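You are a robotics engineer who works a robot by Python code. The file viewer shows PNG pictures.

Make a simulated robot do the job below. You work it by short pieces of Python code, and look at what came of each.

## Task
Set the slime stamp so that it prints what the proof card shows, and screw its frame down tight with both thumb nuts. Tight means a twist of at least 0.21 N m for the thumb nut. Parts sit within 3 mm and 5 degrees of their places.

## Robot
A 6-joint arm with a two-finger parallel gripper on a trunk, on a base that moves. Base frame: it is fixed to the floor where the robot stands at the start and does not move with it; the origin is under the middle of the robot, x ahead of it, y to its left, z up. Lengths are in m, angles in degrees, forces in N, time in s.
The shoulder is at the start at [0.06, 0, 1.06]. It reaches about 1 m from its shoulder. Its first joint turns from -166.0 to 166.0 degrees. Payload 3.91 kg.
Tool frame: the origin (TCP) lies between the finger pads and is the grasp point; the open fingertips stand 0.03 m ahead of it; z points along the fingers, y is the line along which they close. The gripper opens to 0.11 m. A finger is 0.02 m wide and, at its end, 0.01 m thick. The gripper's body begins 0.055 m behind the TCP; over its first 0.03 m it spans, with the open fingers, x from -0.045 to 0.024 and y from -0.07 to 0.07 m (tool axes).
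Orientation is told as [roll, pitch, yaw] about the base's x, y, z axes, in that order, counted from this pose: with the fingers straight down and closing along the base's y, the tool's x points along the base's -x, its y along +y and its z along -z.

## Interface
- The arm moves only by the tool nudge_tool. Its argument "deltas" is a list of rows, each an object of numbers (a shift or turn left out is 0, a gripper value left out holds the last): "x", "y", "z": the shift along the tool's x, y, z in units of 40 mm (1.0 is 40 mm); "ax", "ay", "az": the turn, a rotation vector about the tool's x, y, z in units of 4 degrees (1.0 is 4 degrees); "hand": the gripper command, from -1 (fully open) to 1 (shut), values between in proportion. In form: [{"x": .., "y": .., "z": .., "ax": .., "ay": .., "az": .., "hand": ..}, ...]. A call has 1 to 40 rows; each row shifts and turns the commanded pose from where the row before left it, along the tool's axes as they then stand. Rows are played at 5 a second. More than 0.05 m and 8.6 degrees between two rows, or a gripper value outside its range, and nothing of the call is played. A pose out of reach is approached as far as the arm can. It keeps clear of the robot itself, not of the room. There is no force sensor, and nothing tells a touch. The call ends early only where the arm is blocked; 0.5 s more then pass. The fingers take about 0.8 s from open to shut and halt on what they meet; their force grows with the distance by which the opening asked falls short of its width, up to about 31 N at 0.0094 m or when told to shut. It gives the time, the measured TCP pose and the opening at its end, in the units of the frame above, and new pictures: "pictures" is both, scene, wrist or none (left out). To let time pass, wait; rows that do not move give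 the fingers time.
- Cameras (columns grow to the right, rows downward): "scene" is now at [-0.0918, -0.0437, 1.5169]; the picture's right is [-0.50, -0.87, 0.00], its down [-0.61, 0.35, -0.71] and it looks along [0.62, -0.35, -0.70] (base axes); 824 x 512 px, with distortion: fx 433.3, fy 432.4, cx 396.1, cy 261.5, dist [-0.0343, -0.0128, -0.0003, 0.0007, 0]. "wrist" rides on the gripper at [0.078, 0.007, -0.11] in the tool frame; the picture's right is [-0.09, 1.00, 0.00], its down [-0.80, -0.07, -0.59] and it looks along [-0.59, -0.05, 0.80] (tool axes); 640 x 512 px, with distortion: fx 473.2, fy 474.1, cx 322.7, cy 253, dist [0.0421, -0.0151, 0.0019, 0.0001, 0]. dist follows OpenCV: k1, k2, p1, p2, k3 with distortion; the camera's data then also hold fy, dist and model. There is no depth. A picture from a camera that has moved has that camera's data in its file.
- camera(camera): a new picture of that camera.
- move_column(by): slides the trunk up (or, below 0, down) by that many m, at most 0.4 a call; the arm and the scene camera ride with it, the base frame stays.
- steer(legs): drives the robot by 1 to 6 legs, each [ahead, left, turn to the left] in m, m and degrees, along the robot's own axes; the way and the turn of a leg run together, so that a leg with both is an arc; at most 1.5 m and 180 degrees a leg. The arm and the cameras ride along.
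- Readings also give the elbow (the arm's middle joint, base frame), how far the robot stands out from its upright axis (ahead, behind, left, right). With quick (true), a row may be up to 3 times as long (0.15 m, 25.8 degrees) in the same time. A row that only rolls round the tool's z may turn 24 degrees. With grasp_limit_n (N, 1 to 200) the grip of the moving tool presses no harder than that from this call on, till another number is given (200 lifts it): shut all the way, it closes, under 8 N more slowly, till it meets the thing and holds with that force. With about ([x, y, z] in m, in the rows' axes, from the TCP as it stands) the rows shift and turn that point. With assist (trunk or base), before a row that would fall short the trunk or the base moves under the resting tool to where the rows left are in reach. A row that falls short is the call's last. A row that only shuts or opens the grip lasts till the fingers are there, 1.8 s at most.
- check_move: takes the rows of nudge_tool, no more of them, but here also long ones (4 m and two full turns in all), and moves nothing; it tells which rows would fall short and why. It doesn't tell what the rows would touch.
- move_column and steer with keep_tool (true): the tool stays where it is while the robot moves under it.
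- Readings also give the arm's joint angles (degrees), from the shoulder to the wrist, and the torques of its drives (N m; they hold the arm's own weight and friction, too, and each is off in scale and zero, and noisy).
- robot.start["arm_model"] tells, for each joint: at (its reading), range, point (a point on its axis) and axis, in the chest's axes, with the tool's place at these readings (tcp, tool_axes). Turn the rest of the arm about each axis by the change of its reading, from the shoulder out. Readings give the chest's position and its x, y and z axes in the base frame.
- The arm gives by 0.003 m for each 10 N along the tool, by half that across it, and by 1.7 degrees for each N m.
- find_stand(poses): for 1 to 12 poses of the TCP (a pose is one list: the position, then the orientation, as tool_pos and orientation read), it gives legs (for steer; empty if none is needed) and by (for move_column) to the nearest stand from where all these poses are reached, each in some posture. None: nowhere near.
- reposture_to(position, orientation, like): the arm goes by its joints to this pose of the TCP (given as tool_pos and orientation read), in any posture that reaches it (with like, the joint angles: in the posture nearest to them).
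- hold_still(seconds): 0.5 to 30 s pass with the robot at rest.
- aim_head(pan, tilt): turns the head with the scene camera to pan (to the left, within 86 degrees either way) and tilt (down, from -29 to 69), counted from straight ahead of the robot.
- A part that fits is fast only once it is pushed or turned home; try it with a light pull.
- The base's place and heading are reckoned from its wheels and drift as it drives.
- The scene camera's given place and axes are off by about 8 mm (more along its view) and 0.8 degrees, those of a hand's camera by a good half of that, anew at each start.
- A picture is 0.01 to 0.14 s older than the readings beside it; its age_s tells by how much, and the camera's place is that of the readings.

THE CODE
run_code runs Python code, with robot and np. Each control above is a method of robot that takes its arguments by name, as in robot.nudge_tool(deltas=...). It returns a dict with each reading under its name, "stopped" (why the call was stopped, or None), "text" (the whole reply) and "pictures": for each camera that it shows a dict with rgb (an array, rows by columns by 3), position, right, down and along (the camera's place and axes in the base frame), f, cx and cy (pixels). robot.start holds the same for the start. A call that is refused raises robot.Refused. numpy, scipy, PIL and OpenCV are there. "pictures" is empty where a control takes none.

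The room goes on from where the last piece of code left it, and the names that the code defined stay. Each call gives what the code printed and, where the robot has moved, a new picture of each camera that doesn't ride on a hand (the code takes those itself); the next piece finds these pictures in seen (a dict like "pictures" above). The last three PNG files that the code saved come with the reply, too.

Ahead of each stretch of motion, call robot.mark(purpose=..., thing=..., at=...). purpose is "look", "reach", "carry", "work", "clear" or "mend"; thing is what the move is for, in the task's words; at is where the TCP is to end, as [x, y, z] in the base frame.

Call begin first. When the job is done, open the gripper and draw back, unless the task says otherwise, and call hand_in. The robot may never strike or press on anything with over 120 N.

Request:
begin()

```text
The code runs in /workdir/runs/start0.
time: 0.0
tool_pos: [0.4376, 0.0336, 1.0189]
orientation: [0.2, 0.0, 0.0]
width: 0.1101
joint angles: [-14.9, 21.7, 0.0, 104.7, 0.0, 53.6, 15.0]
joint torques: [-0.42, -10.38, -0.3, -9.17, -1.02, -0.03, -0.03]
elbow: [0.1684, 0.0298, 1.4779]
trunk travel left (down, up): [-0.475, 0.065]
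robot x, y, heading: [-0.0017, 0.0011, 0.1]
stands out: [0.483, 0.28, 0.28, 0.28]
chest position: [0.0001, -0.0004, 1.059]
chest axes: [[1.0, 0.0, -0.0006], [0.0, 1.0, -0.0002], [0.0006, 0.0002, 1.0]]
head pan, tilt: [-29.7, 44.8]
at 0 s; pictures: scene
```

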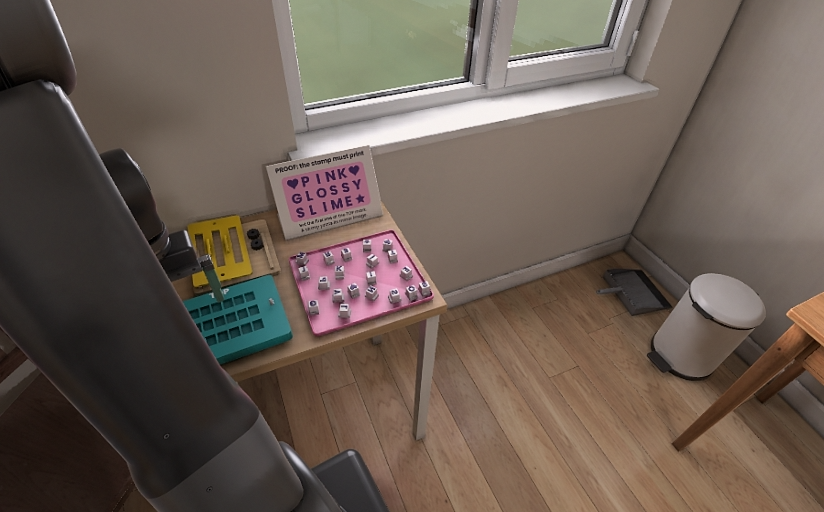

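```python
from PIL import Image
import cv2, json
print(robot.start.keys())
for k,v in robot.start.items():
    if k not in('pictures',): print(k, v)
s=robot.camera(camera='scene'); w=robot.camera(camera='wrist')
print(s['text']); print(w['text'])
S=s['pictures']['scene']; W=w['pictures']['wrist']
print({k:v for k,v in S.items() if k!='rgb'}); print({k:v for k,v in W.items() if k!='rgb'})
Image.fromarray(W['rgb']).resize((1280,1024),Image.LANCZOS).save('w.png')
Image.fromarray(S['rgb'][130:380,160:460]).resize((1500,1250),Image.LANCZOS).save('s.png')
```

```text
dict_keys(['stopped', 'text', 'time', 'tool_pos', 'orientation', 'width', 'joint angles', 'joint torques', 'elbow', 'trunk travel left (down, up)', 'robot x, y, heading', 'stands out', 'chest position', 'chest axes', 'head pan, tilt', 'pictures', 'arm_model'])
stopped None
text time: 0.0
tool_pos: [0.4376, 0.0336, 1.0189]
orientation: [0.2, 0.0, 0.0]
width: 0.1101
joint angles: [-14.9, 21.7, 0.0, 104.7, 0.0, 53.6, 15.0]
joint torques: [-0.42, -10.38, -0.3, -9.17, -1.02, -0.03, -0.03]
elbow: [0.1684, 0.0298, 1.4779]
trunk travel left (down, up): [-0.475, 0.065]
robot x, y, heading: [-0.0017, 0.0011, 0.1]
stands out: [0.483, 0.28, 0.28, 0.28]
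chest position: [0.0001, -0.0004, 1.059]
chest axes: [[1.0, 0.0, -0.0006], [0.0, 1.0, -0.0002], [0.0006, 0.0002, 1.0]]
head pan, tilt: [-29.7, 44.8]
time 0.0
tool_pos [0.4376, 0.0336, 1.0189]
orientation [0.2, 0.0, 0.0]
width 0.1101
joint angles [-14.9, 21.7, 0.0, 104.7, 0.0, 53.6, 15.0]
joint torques [-0.42, -10.38, -0.3, -9.17, -1.02, -0.03, -0.03]
elbow [0.1684, 0.0298, 1.4779]
trunk travel left (down, up) [-0.475, 0.065]
robot x, y, heading [-0.0017, 0.0011, 0.1]
stands out [0.483, 0.28, 0.28, 0.28]
chest position [0.0001, -0.0004, 1.059]
chest axes [[1.0, 0.0, -0.0006], [0.0, 1.0, -0.0002], [0.0006, 0.0002, 1.0]]
head pan, tilt [-29.7, 44.8]
arm_model {'at': [-14.95, 21.69, 0.0, 104.67, -0.01, 53.63, 14.96], 'range': [[-164.0, 164.0], [-84.0, 118.0], [0.0, 0.0], [2.0, 152.0], [-164.0, 164.0], [-115.0, 115.0], [-172.0, 172.0]], 'point': [[0.0594, -0.0002, -0.1798], [0.0593, -0.0002, 0.0002], [0.1053, 0.0121, 0.1201], [0.1677, 0.0287, 0.4183], [0.2288, 0.045, 0.3097], [0.4361, 0.033, 0.1647], [0.4362, 0.033, 0.0947]], 'axis': [[0.0006, 0.0002, -1.0], [-0.258, 0.9662, 0.0], [0.0, 0.0, 0.0], [-0.258, 0.9662, 0.0], [0.7784, 0.2079, -0.5924], [-0.2581, 0.9661, -0.0001], [0.0007, 0.0001, -1.0]], 'slides': [False, False, False, False, False, False, False], 'tcp': [0.4363, 0.033, -0.0403], 'tool_axes': [[-1.0, 0.0, -0.0007], [0.0, 1.0, 0.0001], [0.0007, 0.0001, -1.0]]}
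taken
taken
{'position': array([-0.0918, -0.0437,  1.5169]), 'right': array([-4.952e-01, -8.688e-01,  5.000e-04]), 'down': array([-0.6125,  0.3488, -0.7093]), 'along': array([ 0.6161, -0.3516, -0.7049]), 'f': 433.3, 'cx': 396.1, 'cy': 261.5, 'fy': 432.4, 'dist': array([-0.0343, -0.0128, -0.0003,  0.0007,  0.    ]), 'model': 'radial', 'age_s': 0.076}
{'position': array([0.3595, 0.0411, 1.1287]), 'right': array([ 8.570e-02,  9.963e-01, -8.000e-04]), 'down': array([ 0.8011, -0.0684,  0.5947]), 'along': array([ 0.5923, -0.0517, -0.804 ]), 'f': 473.2, 'cx': 322.7, 'cy': 253.0, 'fy': 474.1, 'dist': array([ 0.0421, -0.0151,  0.0019,  0.0001,  0.    ]), 'model': 'radial', 'age_s': 0.071}
at 0 s; pictures: w.png, s.png
```

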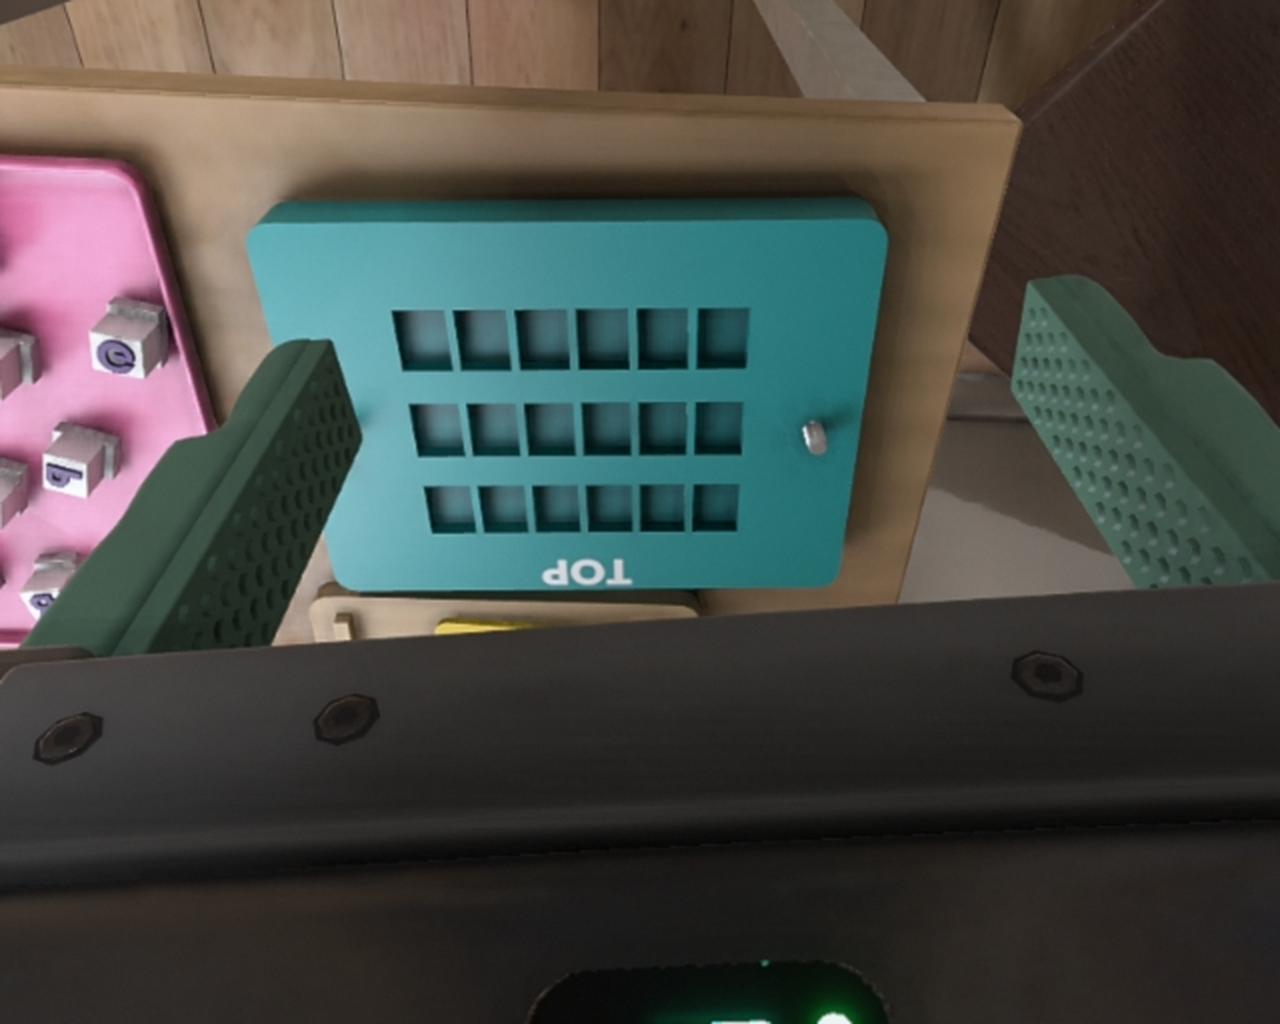

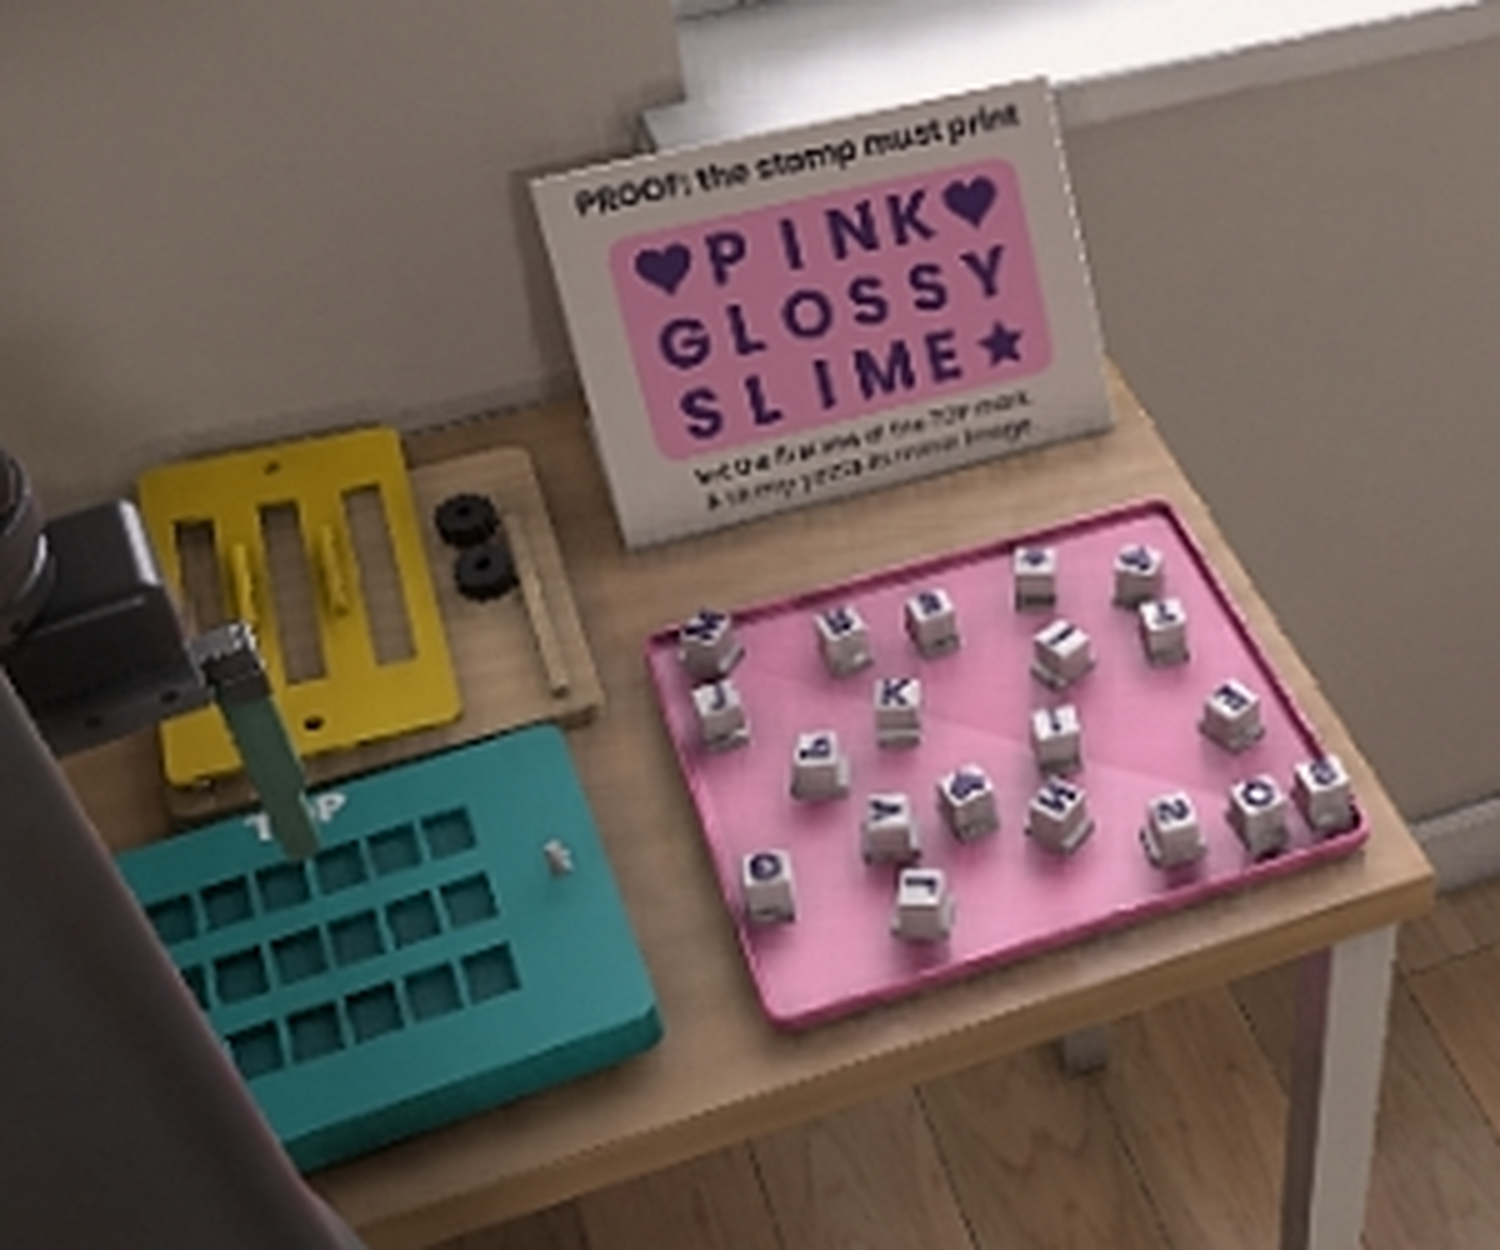

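```python
import time
from scipy.spatial.transform import Rotation as Rot
from scipy.optimize import least_squares
def Kof(P): return np.array([[P['f'],0,P['cx']],[0,P['fy'],P['cy']],[0,0,1.]])
def Rof(P):
    M=np.array([P['right'],P['down'],P['along']]).T
    U,_,Vt=np.linalg.svd(M); return U@Vt
def rays(P,uv):
    uv=np.array(uv,float).reshape(-1,1,2)
    n=cv2.undistortPoints(uv,Kof(P),np.array(P['dist'])).reshape(-1,2)
    d=np.c_[n,np.ones(len(n))]@Rof(P).T
    return d/np.linalg.norm(d,axis=1)[:,None]
def proj(P,X):
    X=np.array(X,float).reshape(-1,3)
    Xc=(X-P['position'])@Rof(P)
    uv,_=cv2.projectPoints(Xc,np.zeros(3),np.zeros(3),Kof(P),np.array(P['dist']))
    return uv.reshape(-1,2)
def onz(P,uv,z):
    d=rays(P,uv); t=(z-P['position'][2])/d[:,2]
    return P['position']+d*t[:,None]
def tri(obs):
    A=np.zeros((3,3));b=np.zeros(3)
    for P,uv in obs:
        d=rays(P,uv)[0];M=np.eye(3)-np.outer(d,d);A+=M;b+=M@P['position']
    X=np.linalg.solve(A,b)
    return X,[np.round(proj(P,X)[0]-uv,1) for P,uv in obs]
def crop(P,x0,y0,x1,y1,k,name,grid=0):
    im=Image.fromarray(P['rgb'][y0:y1,x0:x1]).resize(((x1-x0)*k,(y1-y0)*k),Image.BICUBIC); im.save(name)
S0,W0=S,W
def s2(u,v): return (160+(u+.5)/5-.5,130+(v+.5)/5-.5)
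def w2(u,v): return ((u+.5)/2-.5,(v+.5)/2-.5)
pairs={'cell TR far corner':((468,806),(425,486)),'near right corner':((520,986),(392,310)),'near row far-right':((508,942),(401,370)),
'G top':((765,866),(116,356)),'P top':((816,748),(66,476))}
for k,(a,b) in pairs.items(): print(k,tri([(S0,s2(*a)),(W0,w2(*b))]))
crop(S0,280,220,445,345,9,'s.png')
crop(W0,0,130,130,330,6,'w.png')
crop(S0,260,140,395,245,9,'c.png')
```

```text
cell TR far corner (array([ 0.58007772, -0.07417315,  0.81916873]), [array([-1.3,  4.8]), array([-7.3, 11. ])])
near right corner (array([ 0.50673113, -0.07031363,  0.79435304]), [array([-0.4,  0.9]), array([-1.8,  2. ])])
near row far-right (array([ 0.5328481 , -0.07327938,  0.79287755]), [array([-0.3,  0.8]), array([-1.4,  1.8])])
G top (array([ 0.51888441, -0.18358513,  0.79133554]), [array([-0.1,  1. ]), array([-1.4,  2.4])])
P top (array([ 0.57526148, -0.23116929,  0.78792475]), [array([0. , 1.1]), array([-1.1,  2.7])])
at 0 s; pictures: s.png, w.png, c.png
```

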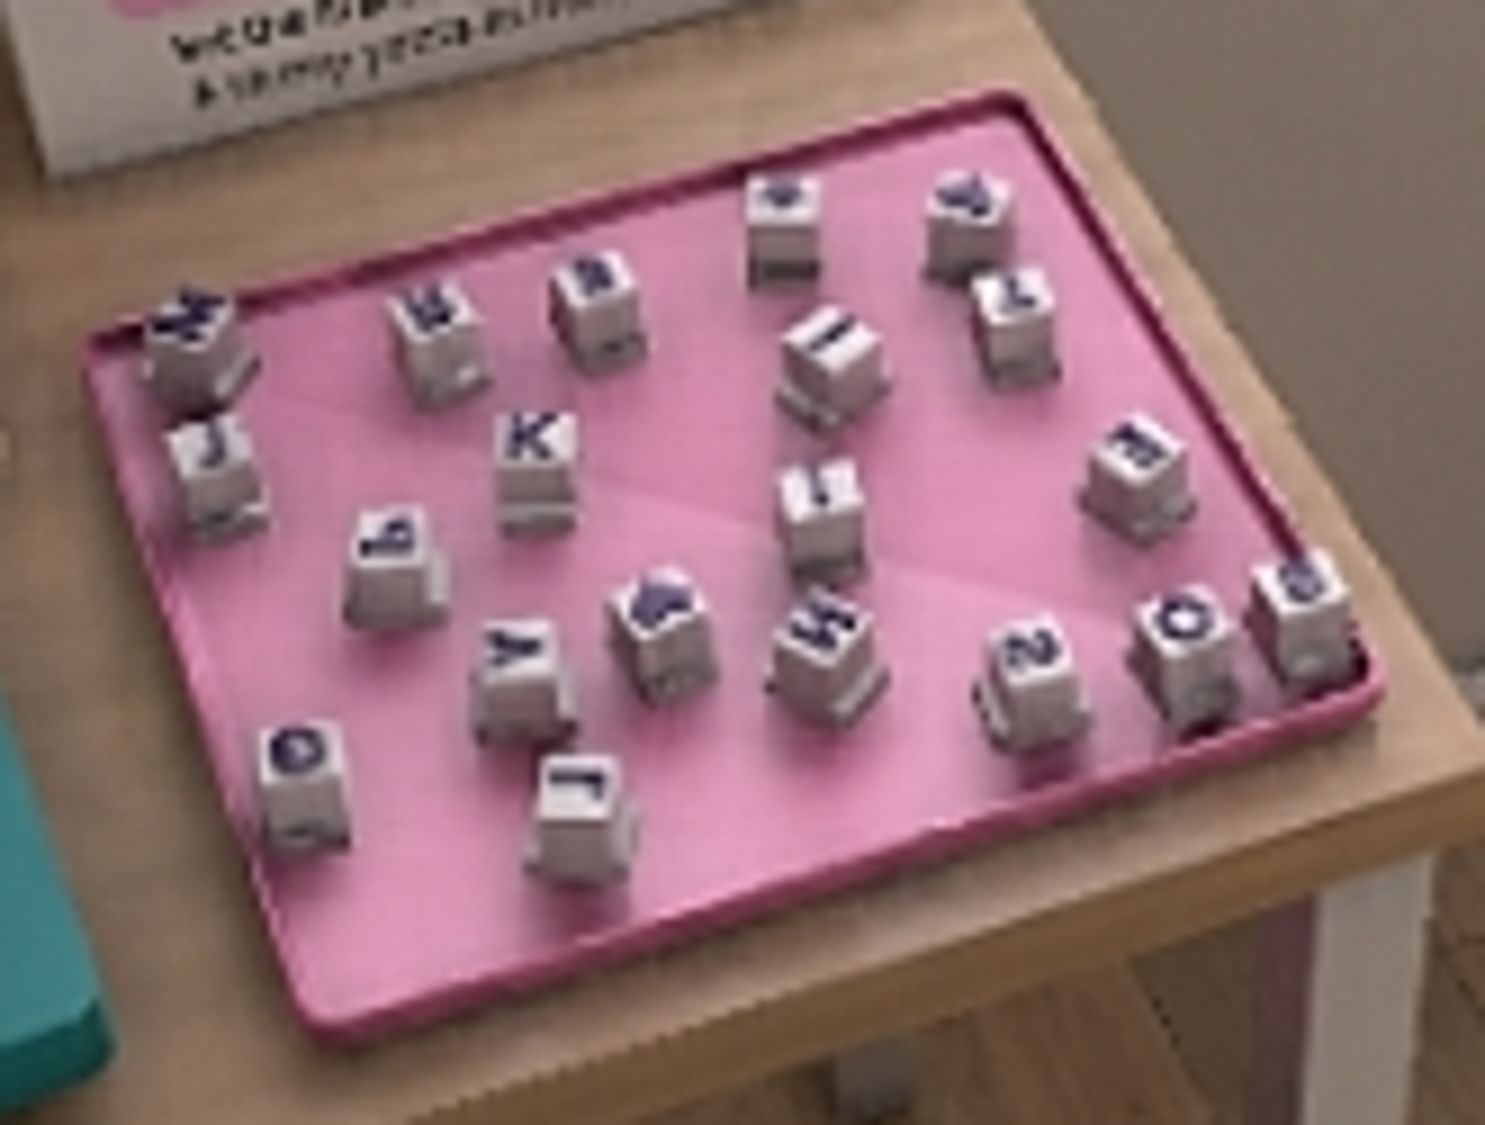

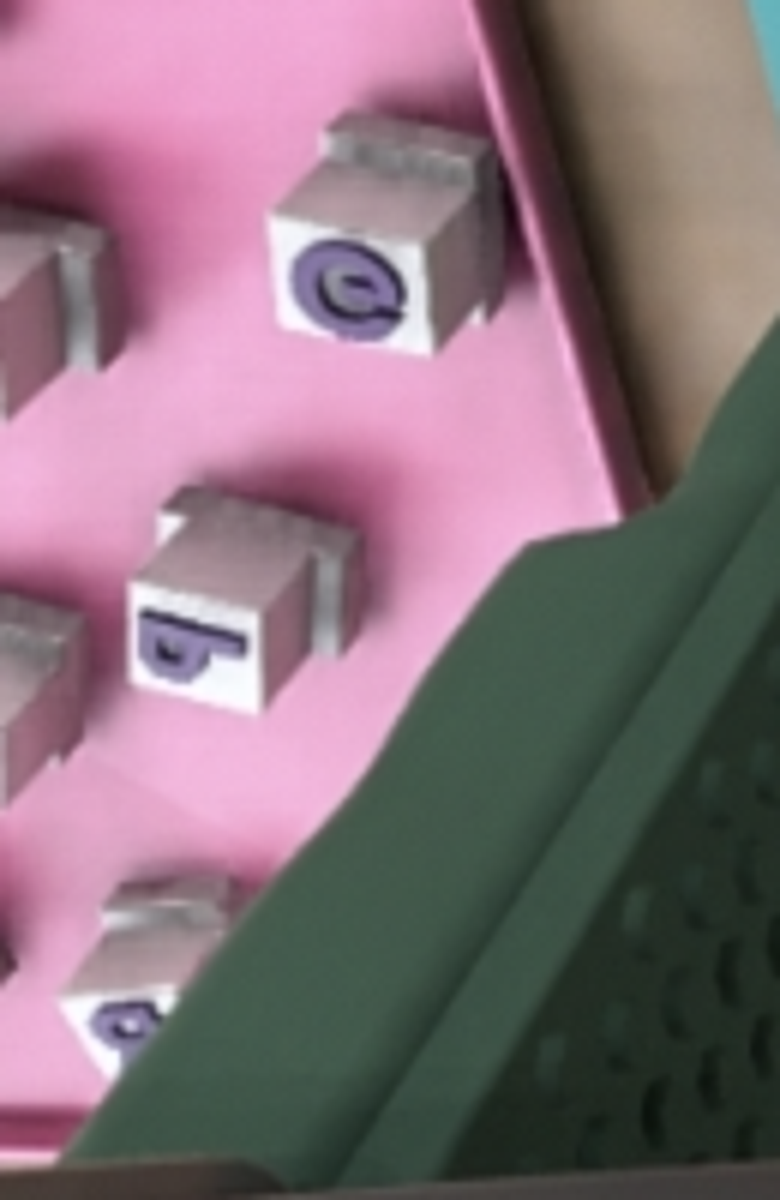

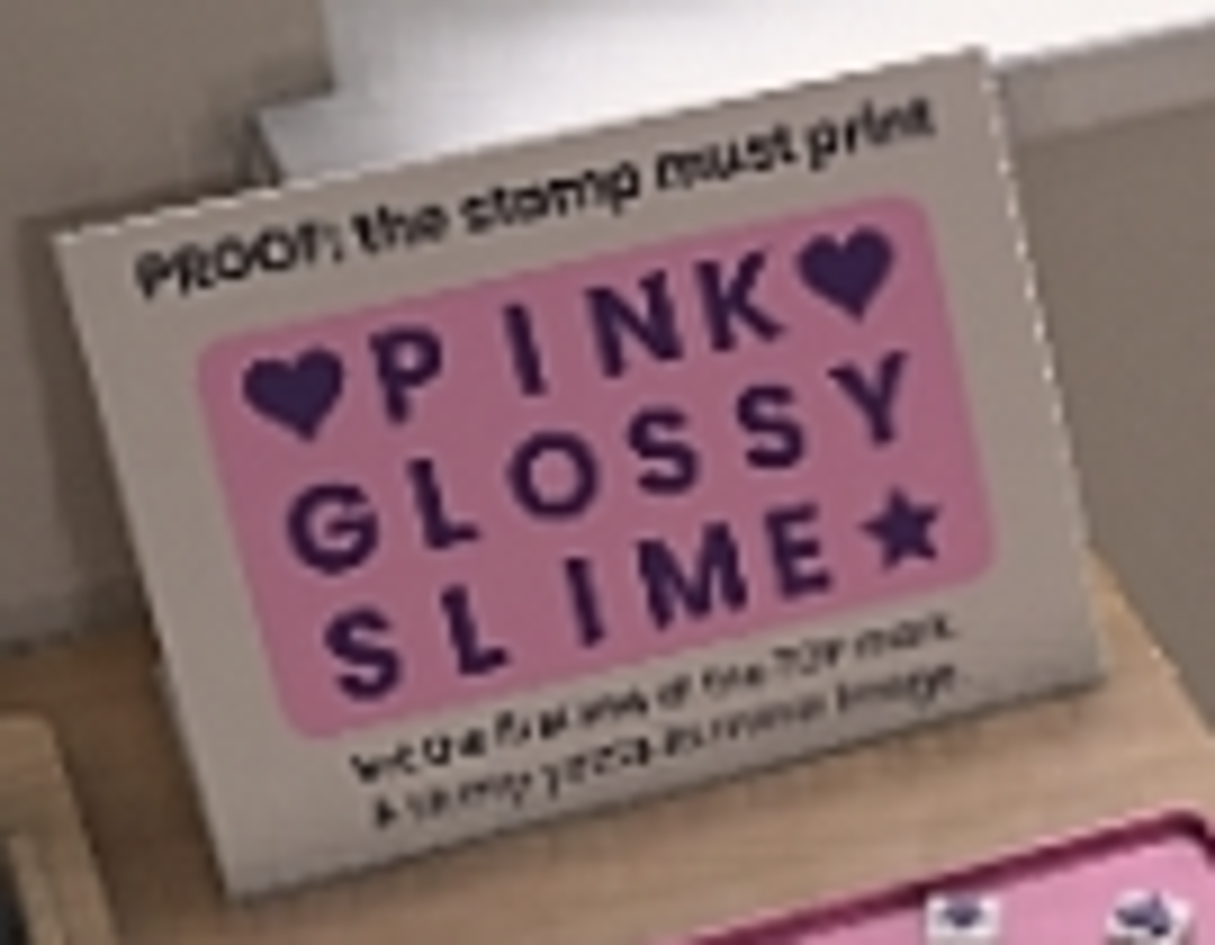

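```python
crop(W0,180,140,440,300,6,'w.png')
crop(S0,180,205,290,300,12,'s.png')
for z in (0.79,0.793,0.796):
    print(z,np.round(onz(W0,[w2(392,310),w2(749,308),w2(425,486),w2(739,485),w2(430,533),w2(737,531),w2(447,310),w2(454,310),w2(401,370),w2(409,404)],z),4)[:,:2].tolist())
def s9(u,v): return (280+(u+.5)/9-.5,220+(v+.5)/9-.5)
tops=[(188,316),(205,445),(428,310),(590,278),(782,192),(968,197),(1012,292),(828,332),(537,435),(388,535),(820,485),(1135,443),(513,647),(658,597),(826,622),(1028,645),(1183,617),(1298,578),(298,750),(577,782)]
T0=onz(S0,[s9(*t) for t in tops],0.79)
print(np.round(T0,3))
print(np.round(onz(S0,[s9(80,340),s9(1015,88),s9(1390,680),s9(320,1035)],0.775),3))
```

```text
0.79 [[0.5071, -0.0699], [0.5179, 0.067], [0.5897, -0.0759], [0.6009, 0.0609], [0.6155, -0.0795], [0.6263, 0.0593], [0.5089, -0.0489], [0.5091, -0.0462], [0.5329, -0.0727], [0.5486, -0.0732]]
0.793 [[0.5058, -0.069], [0.5165, 0.0668], [0.5876, -0.0749], [0.5987, 0.0608], [0.6133, -0.0784], [0.6239, 0.0592], [0.5075, -0.0481], [0.5078, -0.0455], [0.5313, -0.0717], [0.5469, -0.0722]]
0.796 [[0.5045, -0.068], [0.5151, 0.0665], [0.5856, -0.0739], [0.5966, 0.0606], [0.611, -0.0774], [0.6216, 0.059], [0.5062, -0.0473], [0.5064, -0.0447], [0.5298, -0.0707], [0.5452, -0.0712]]
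[[ 0.679 -0.216  0.79 ]
 [ 0.631 -0.203  0.79 ]
 [ 0.649 -0.274  0.79 ]
 [ 0.639 -0.317  0.79 ]
 [ 0.644 -0.378  0.79 ]
 [ 0.616 -0.422  0.79 ]
 [ 0.577 -0.414  0.79 ]
 [ 0.588 -0.363  0.79 ]
 [ 0.591 -0.28   0.79 ]
 [ 0.577 -0.232  0.79 ]
 [ 0.539 -0.336  0.79 ]
 [ 0.511 -0.414  0.79 ]
 [ 0.527 -0.244  0.79 ]
 [ 0.524 -0.283  0.79 ]
 [ 0.496 -0.315  0.79 ]
 [ 0.464 -0.355  0.79 ]
 [ 0.453 -0.393  0.79 ]
 [ 0.45  -0.425  0.79 ]
 [ 0.522 -0.185  0.79 ]
 [ 0.48  -0.24   0.79 ]]
[[ 0.7   -0.191  0.775]
 [ 0.666 -0.465  0.775]
 [ 0.421 -0.435  0.775]
 [ 0.452 -0.16   0.775]]
at 0 s; pictures: w.png, s.png
```

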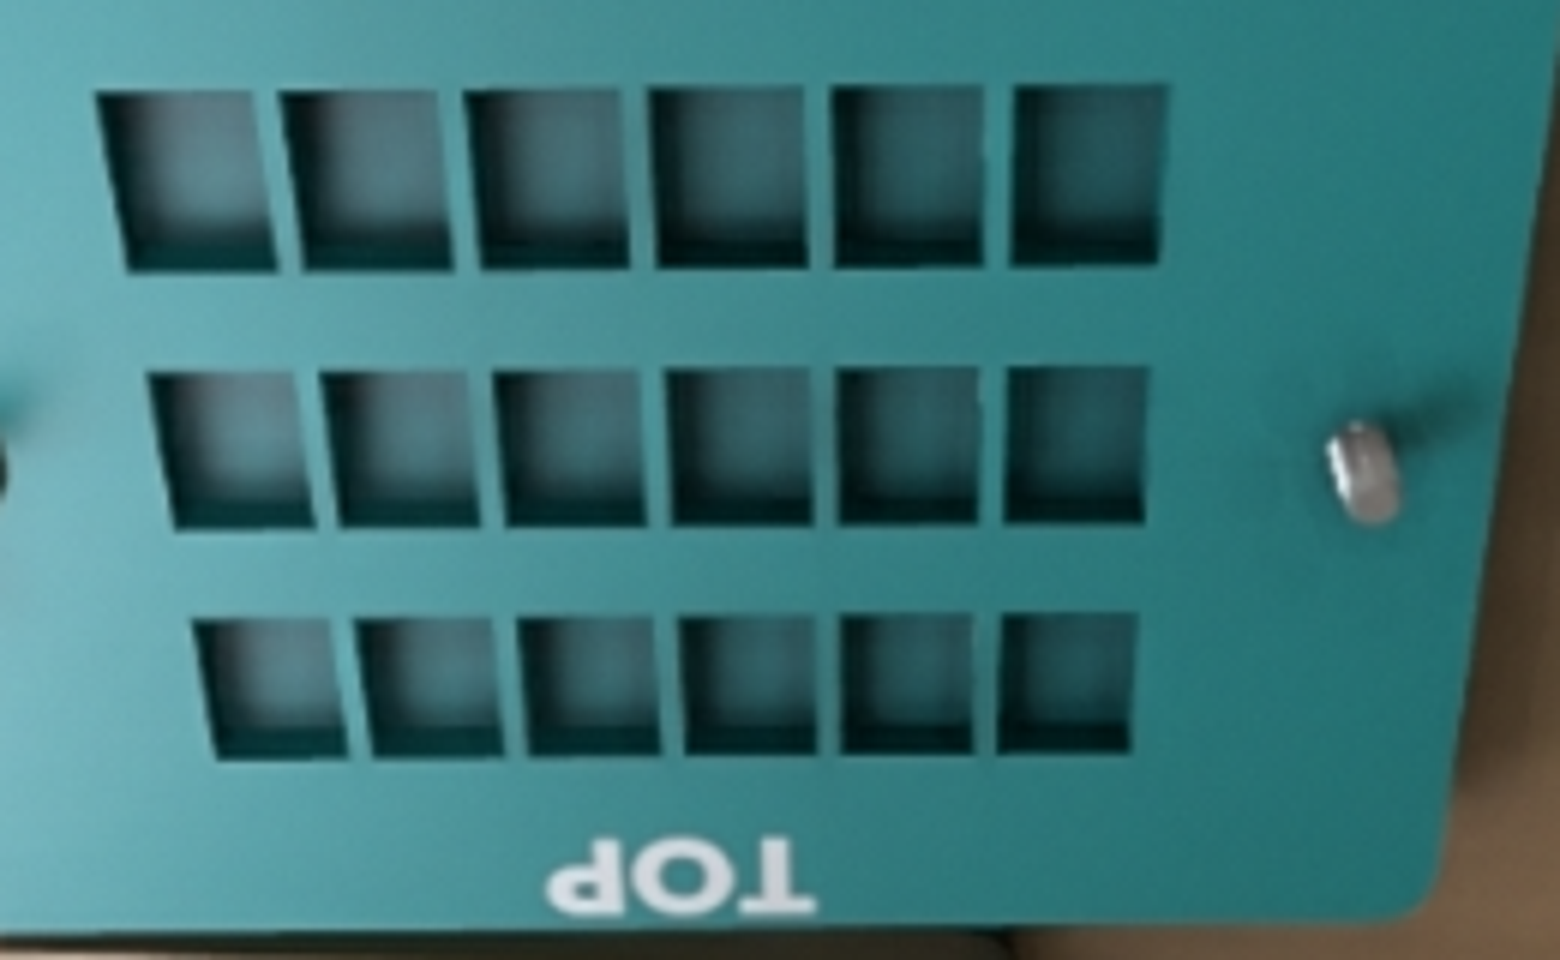

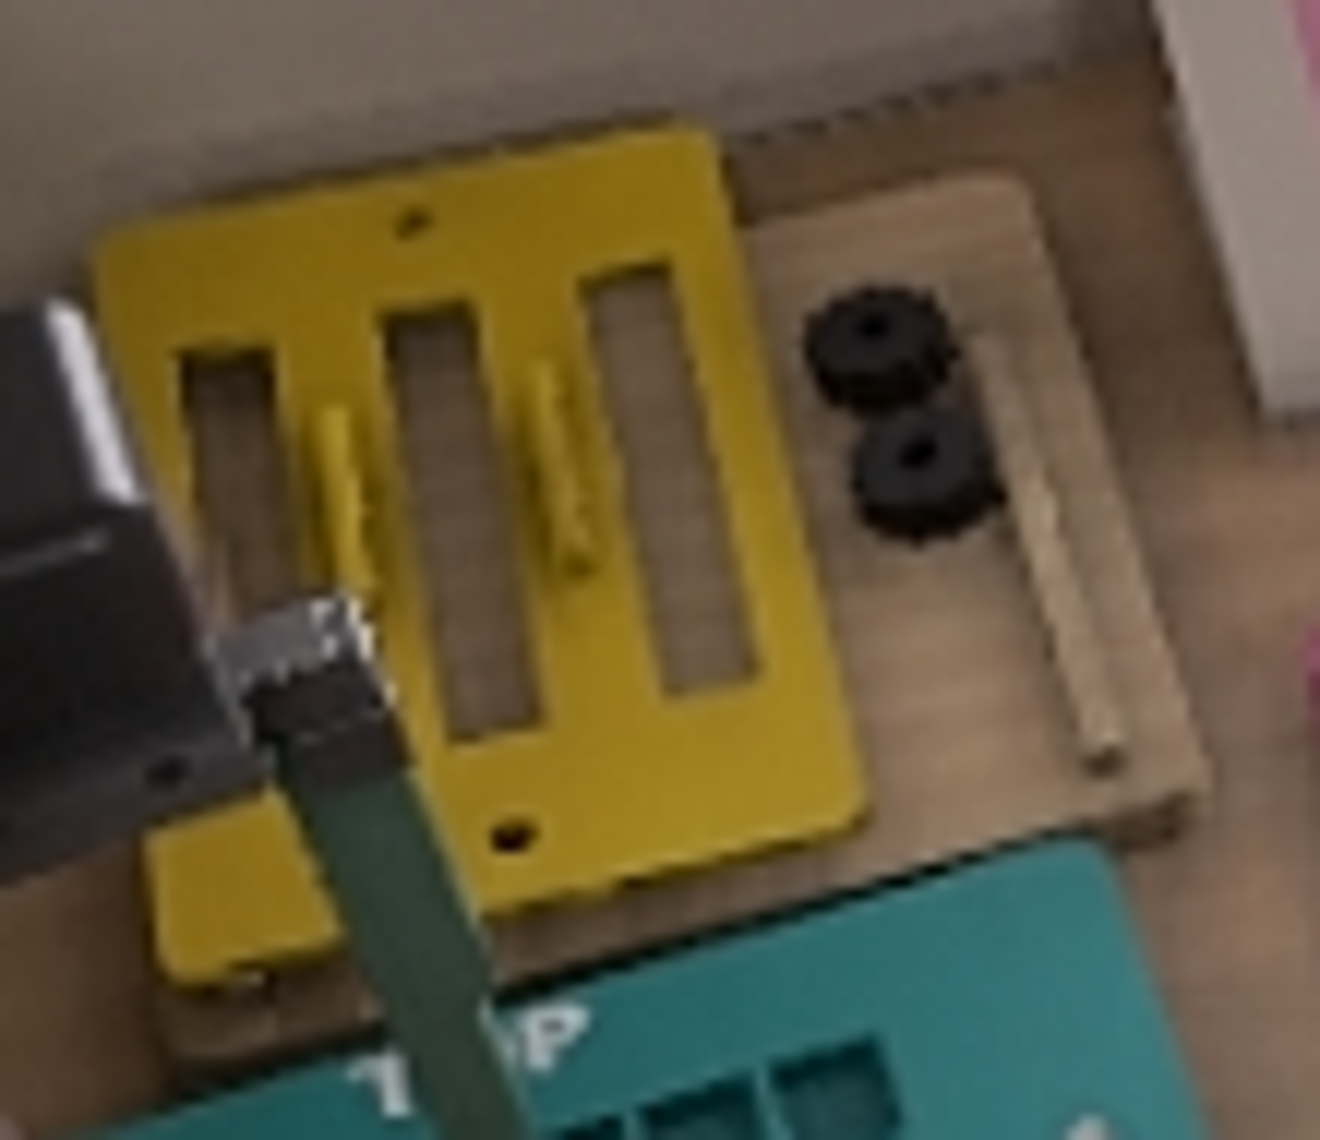

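```python
import pickle
R0=np.diag([-1.,1,-1])
def Rrpy(o): return Rot.from_euler('xyz',o,degrees=True).as_matrix()@R0
def Ryaw(y): return Rrpy([0,0,y])
LOG=[]; SHOTS=[]
class St: pass
st=St(); st.p=np.array(robot.start['tool_pos'],float); st.R=Rrpy(robot.start['orientation']); st.yaw=0.; st.hand=-1.; st.last=robot.start
def hand_of(w): return float(np.clip(1-2*w/0.11,-1,1))
def rows_from(poses,p=None,R=None):
    p=st.p.copy() if p is None else p; R=st.R.copy() if R is None else R
    rows=[]
    for (q,Q,h) in poses:
        d=R.T@(q-p)/0.04; a=np.degrees(Rot.from_matrix(R.T@Q).as_rotvec())/4
        r=dict(x=float(d[0]),y=float(d[1]),z=float(d[2]),ax=float(a[0]),ay=float(a[1]),az=float(a[2]))
        if h is not None: r['hand']=float(h)
        rows.append(r); p,R=q,Q
    return rows
def play(poses,pictures=None,**kw):
    assert len(poses)<=40,len(poses)
    rows=rows_from(poses)
    a=dict(deltas=rows,**kw)
    if pictures: a['pictures']=pictures
    r=robot.nudge_tool(**a)
    st.p,st.R=poses[-1][0].copy(),poses[-1][1].copy()
    for _,_,h in poses:
        if h is not None: st.hand=h
    st.last=r; LOG.append((st.p.copy(),st.R.copy(),{k:v for k,v in r.items() if k!='pictures'}))
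    e=np.array(r['tool_pos'])-st.p; er=np.degrees(Rot.from_matrix(Rrpy(r['orientation'])@st.R.T).as_rotvec())
    print('t',r['time'],'pos',r['tool_pos'],'ori',r['orientation'],'w',r['width'],'| err mm',np.round(e*1e3,1),'deg',np.round(er,2),'stopped',r['stopped'])
    if r['stopped']: print(r['text'])
    return r
def shot(tag,r=None):
    P=(r or robot.camera(camera='wrist'))['pictures']['wrist']
    P=dict(P); P.update(tag=tag,cp=st.p.copy(),cR=st.R.copy(),mp=np.array(st.last['tool_pos']),mR=Rrpy(st.last['orientation']),width=st.last['width'],q=np.array(st.last['joint angles']),chest=np.array(st.last['chest position']),caxes=np.array(st.last['chest axes']))
    SHOTS.append(P); return P
def ease(n):
    t=np.arange(1,n+1)/n; return (1-np.cos(np.pi*t))/2
W0=shot('start')
robot.mark(purpose='reach',thing='type blocks in the tray',at=[0.461,-0.301,1.01])
p0=st.p.copy(); p1=np.array([0.461,-0.301,1.01]); Ra=st.R.copy(); rv=Rot.from_matrix(Ryaw(-7)@Ra.T).as_rotvec()
poses=[(p0+(p1-p0)*s,Rot.from_rotvec(rv*s).as_matrix()@Ra,None) for s in ease(12)]
r=play(poses); st.yaw=-7
print(r['text'])
W1=shot('tray overview')
Image.fromarray(W1['rgb'][:340]).resize((1920,1020),Image.BICUBIC).save('w.png')
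```

```text
t 3.4 pos [0.4613, -0.3016, 1.0113] ori [-0.3, 0.0, -6.9] w 0.1101 | err mm [ 0.3 -0.6  1.3] deg [-0.3   0.04  0.1 ] stopped None
time: 3.4
tool_pos: [0.4613, -0.3016, 1.0113]
orientation: [-0.3, 0.0, -6.9]
width: 0.1101
joint angles: [29.2, 35.4, 0.0, 84.5, -0.4, 60.0, -22.1]
joint torques: [-0.56, -15.73, -0.14, -9.91, -1.16, -0.09, -0.02]
elbow: [0.2443, -0.1016, 1.4361]
joints allow a turn about the tool's z of: [190.0, -150.0]
trunk travel left (down, up): [-0.475, 0.065]
robot x, y, heading: [-0.0017, 0.0011, 0.1]
stands out: [0.55, 0.28, 0.28, 0.372]
chest position: [0.0014, -0.0012, 1.0598]
chest axes: [[1.0, 0.0, -0.0009], [0.0, 1.0, 0.0009], [0.0009, -0.0009, 1.0]]
head pan, tilt: [-29.7, 44.8]
at 3 s; pictures: scene, w.png
```

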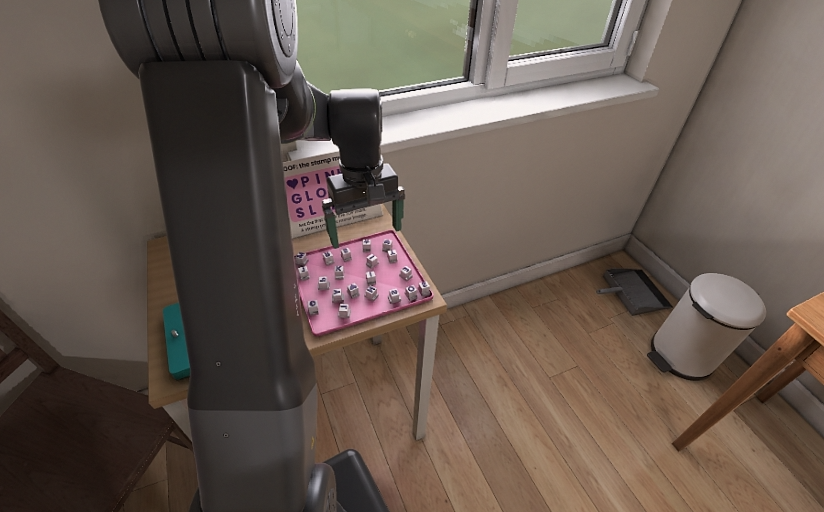

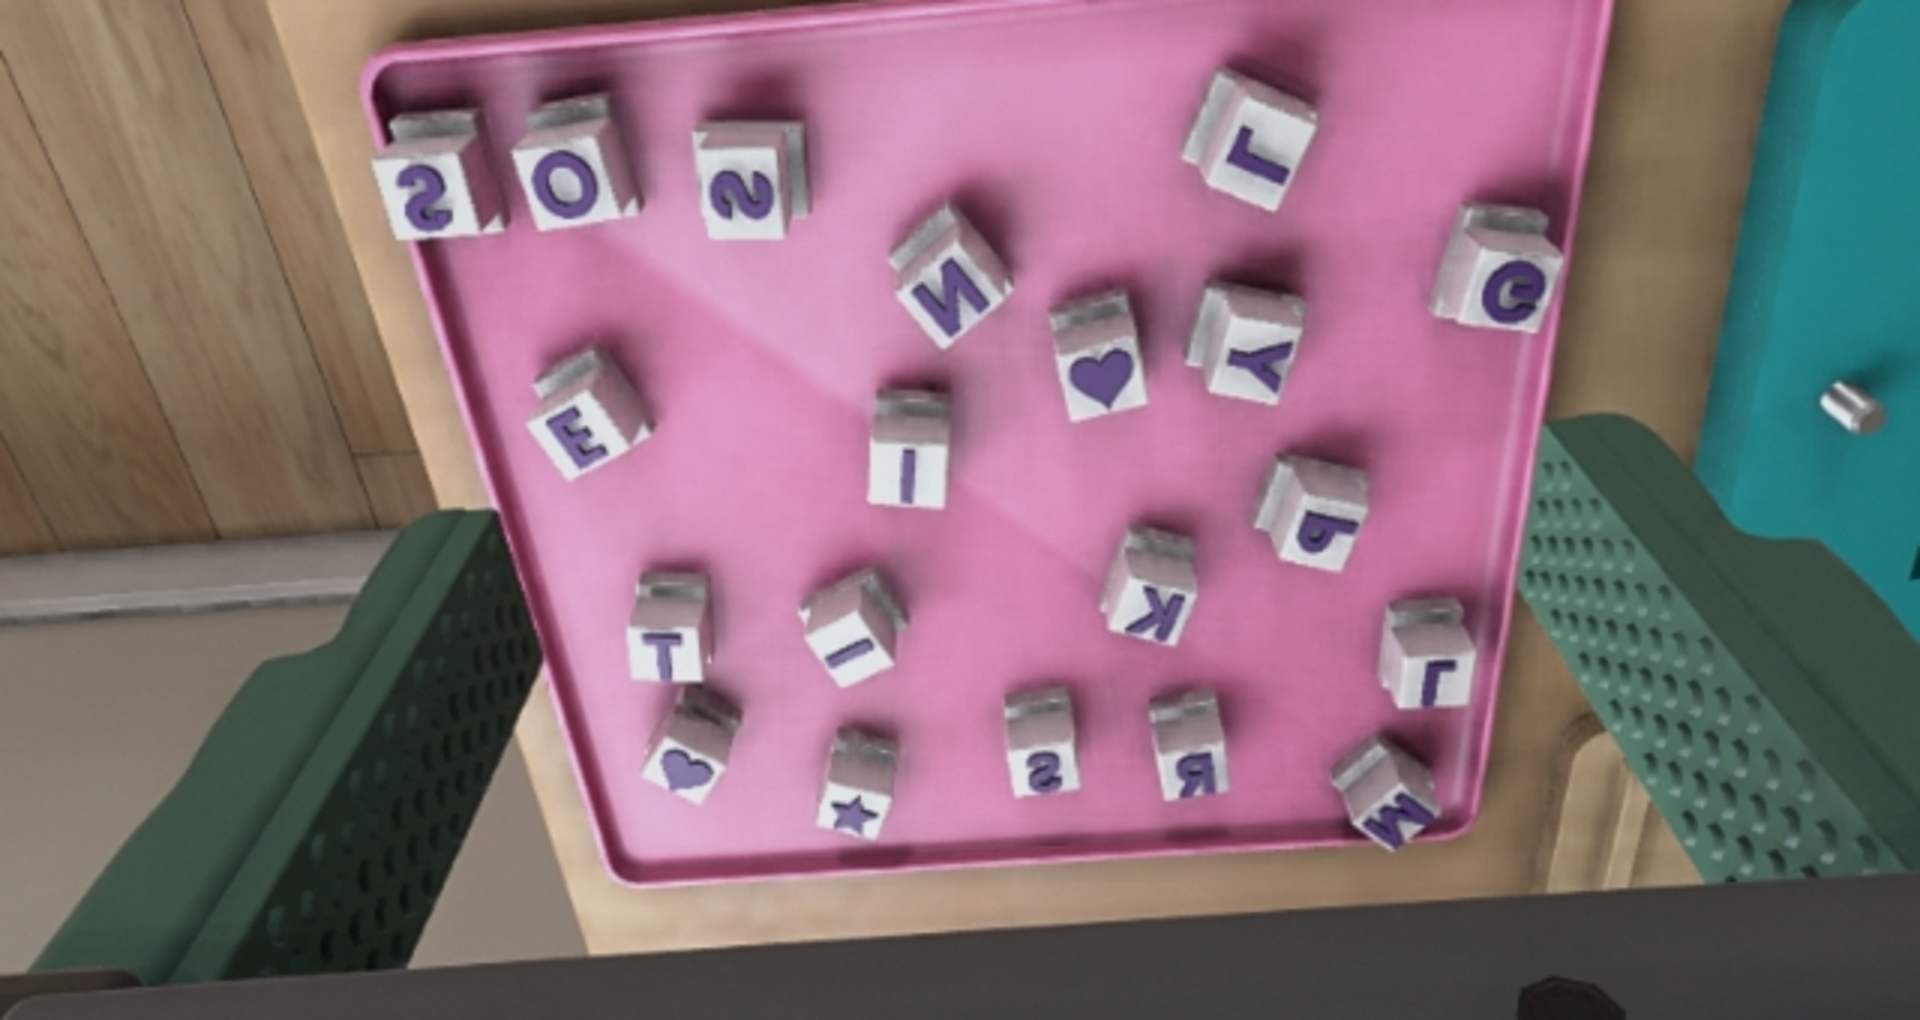

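```python
CAM0=np.array([0.078,0.007,-0.11])
for P in (W0,W1):
    print(np.round(P['mR'].T@(P['position']-P['mp']),4), np.round(P['mR'].T@Rof(P),4).T.tolist())
def tool2w(P,X): return P['mp']+np.array(X)@P['mR'].T
pts=[(x,y,0.03) for y in(-0.055,0.055) for x in(-0.01,0.01)]
print(proj(W1,tool2w(W1,pts)))
crop(W0,110,150,210,280,9,'a.png')
crop(W0,490,120,590,250,9,'b.png')
def rectify(P,z,x0,x1,y0,y1,res):
    xs=np.arange(x1,x0,-res); ys=np.arange(y1,y0,-res)
    X,Y=np.meshgrid(xs,ys,indexing='ij')
    uv=proj(P,np.c_[X.ravel(),Y.ravel(),np.full(X.size,z)]).reshape(X.shape+(2,)).astype(np.float32)
    return cv2.remap(P['rgb'],uv[...,0],uv[...,1],cv2.INTER_CUBIC)
Image.fromarray(rectify(W1,0.79,0.42,0.71,-0.47,-0.15,0.0002)).save('r.png')
```

```text
[ 0.0781  0.0079 -0.1098] [[-0.0857, 0.9963, 0.0043], [-0.8011, -0.0663, -0.5949], [-0.5924, -0.0545, 0.8038]]
[ 0.0785  0.0073 -0.1101] [[-0.0879, 0.9961, 0.0014], [-0.8027, -0.07, -0.5922], [-0.5898, -0.0532, 0.8058]]
[[170.05252829 231.70395651]
 [153.00711719 181.25662848]
 [484.84599376 208.37799338]
 [492.19955491 154.08186662]]
at 3 s; pictures: a.png, b.png, r.png
```

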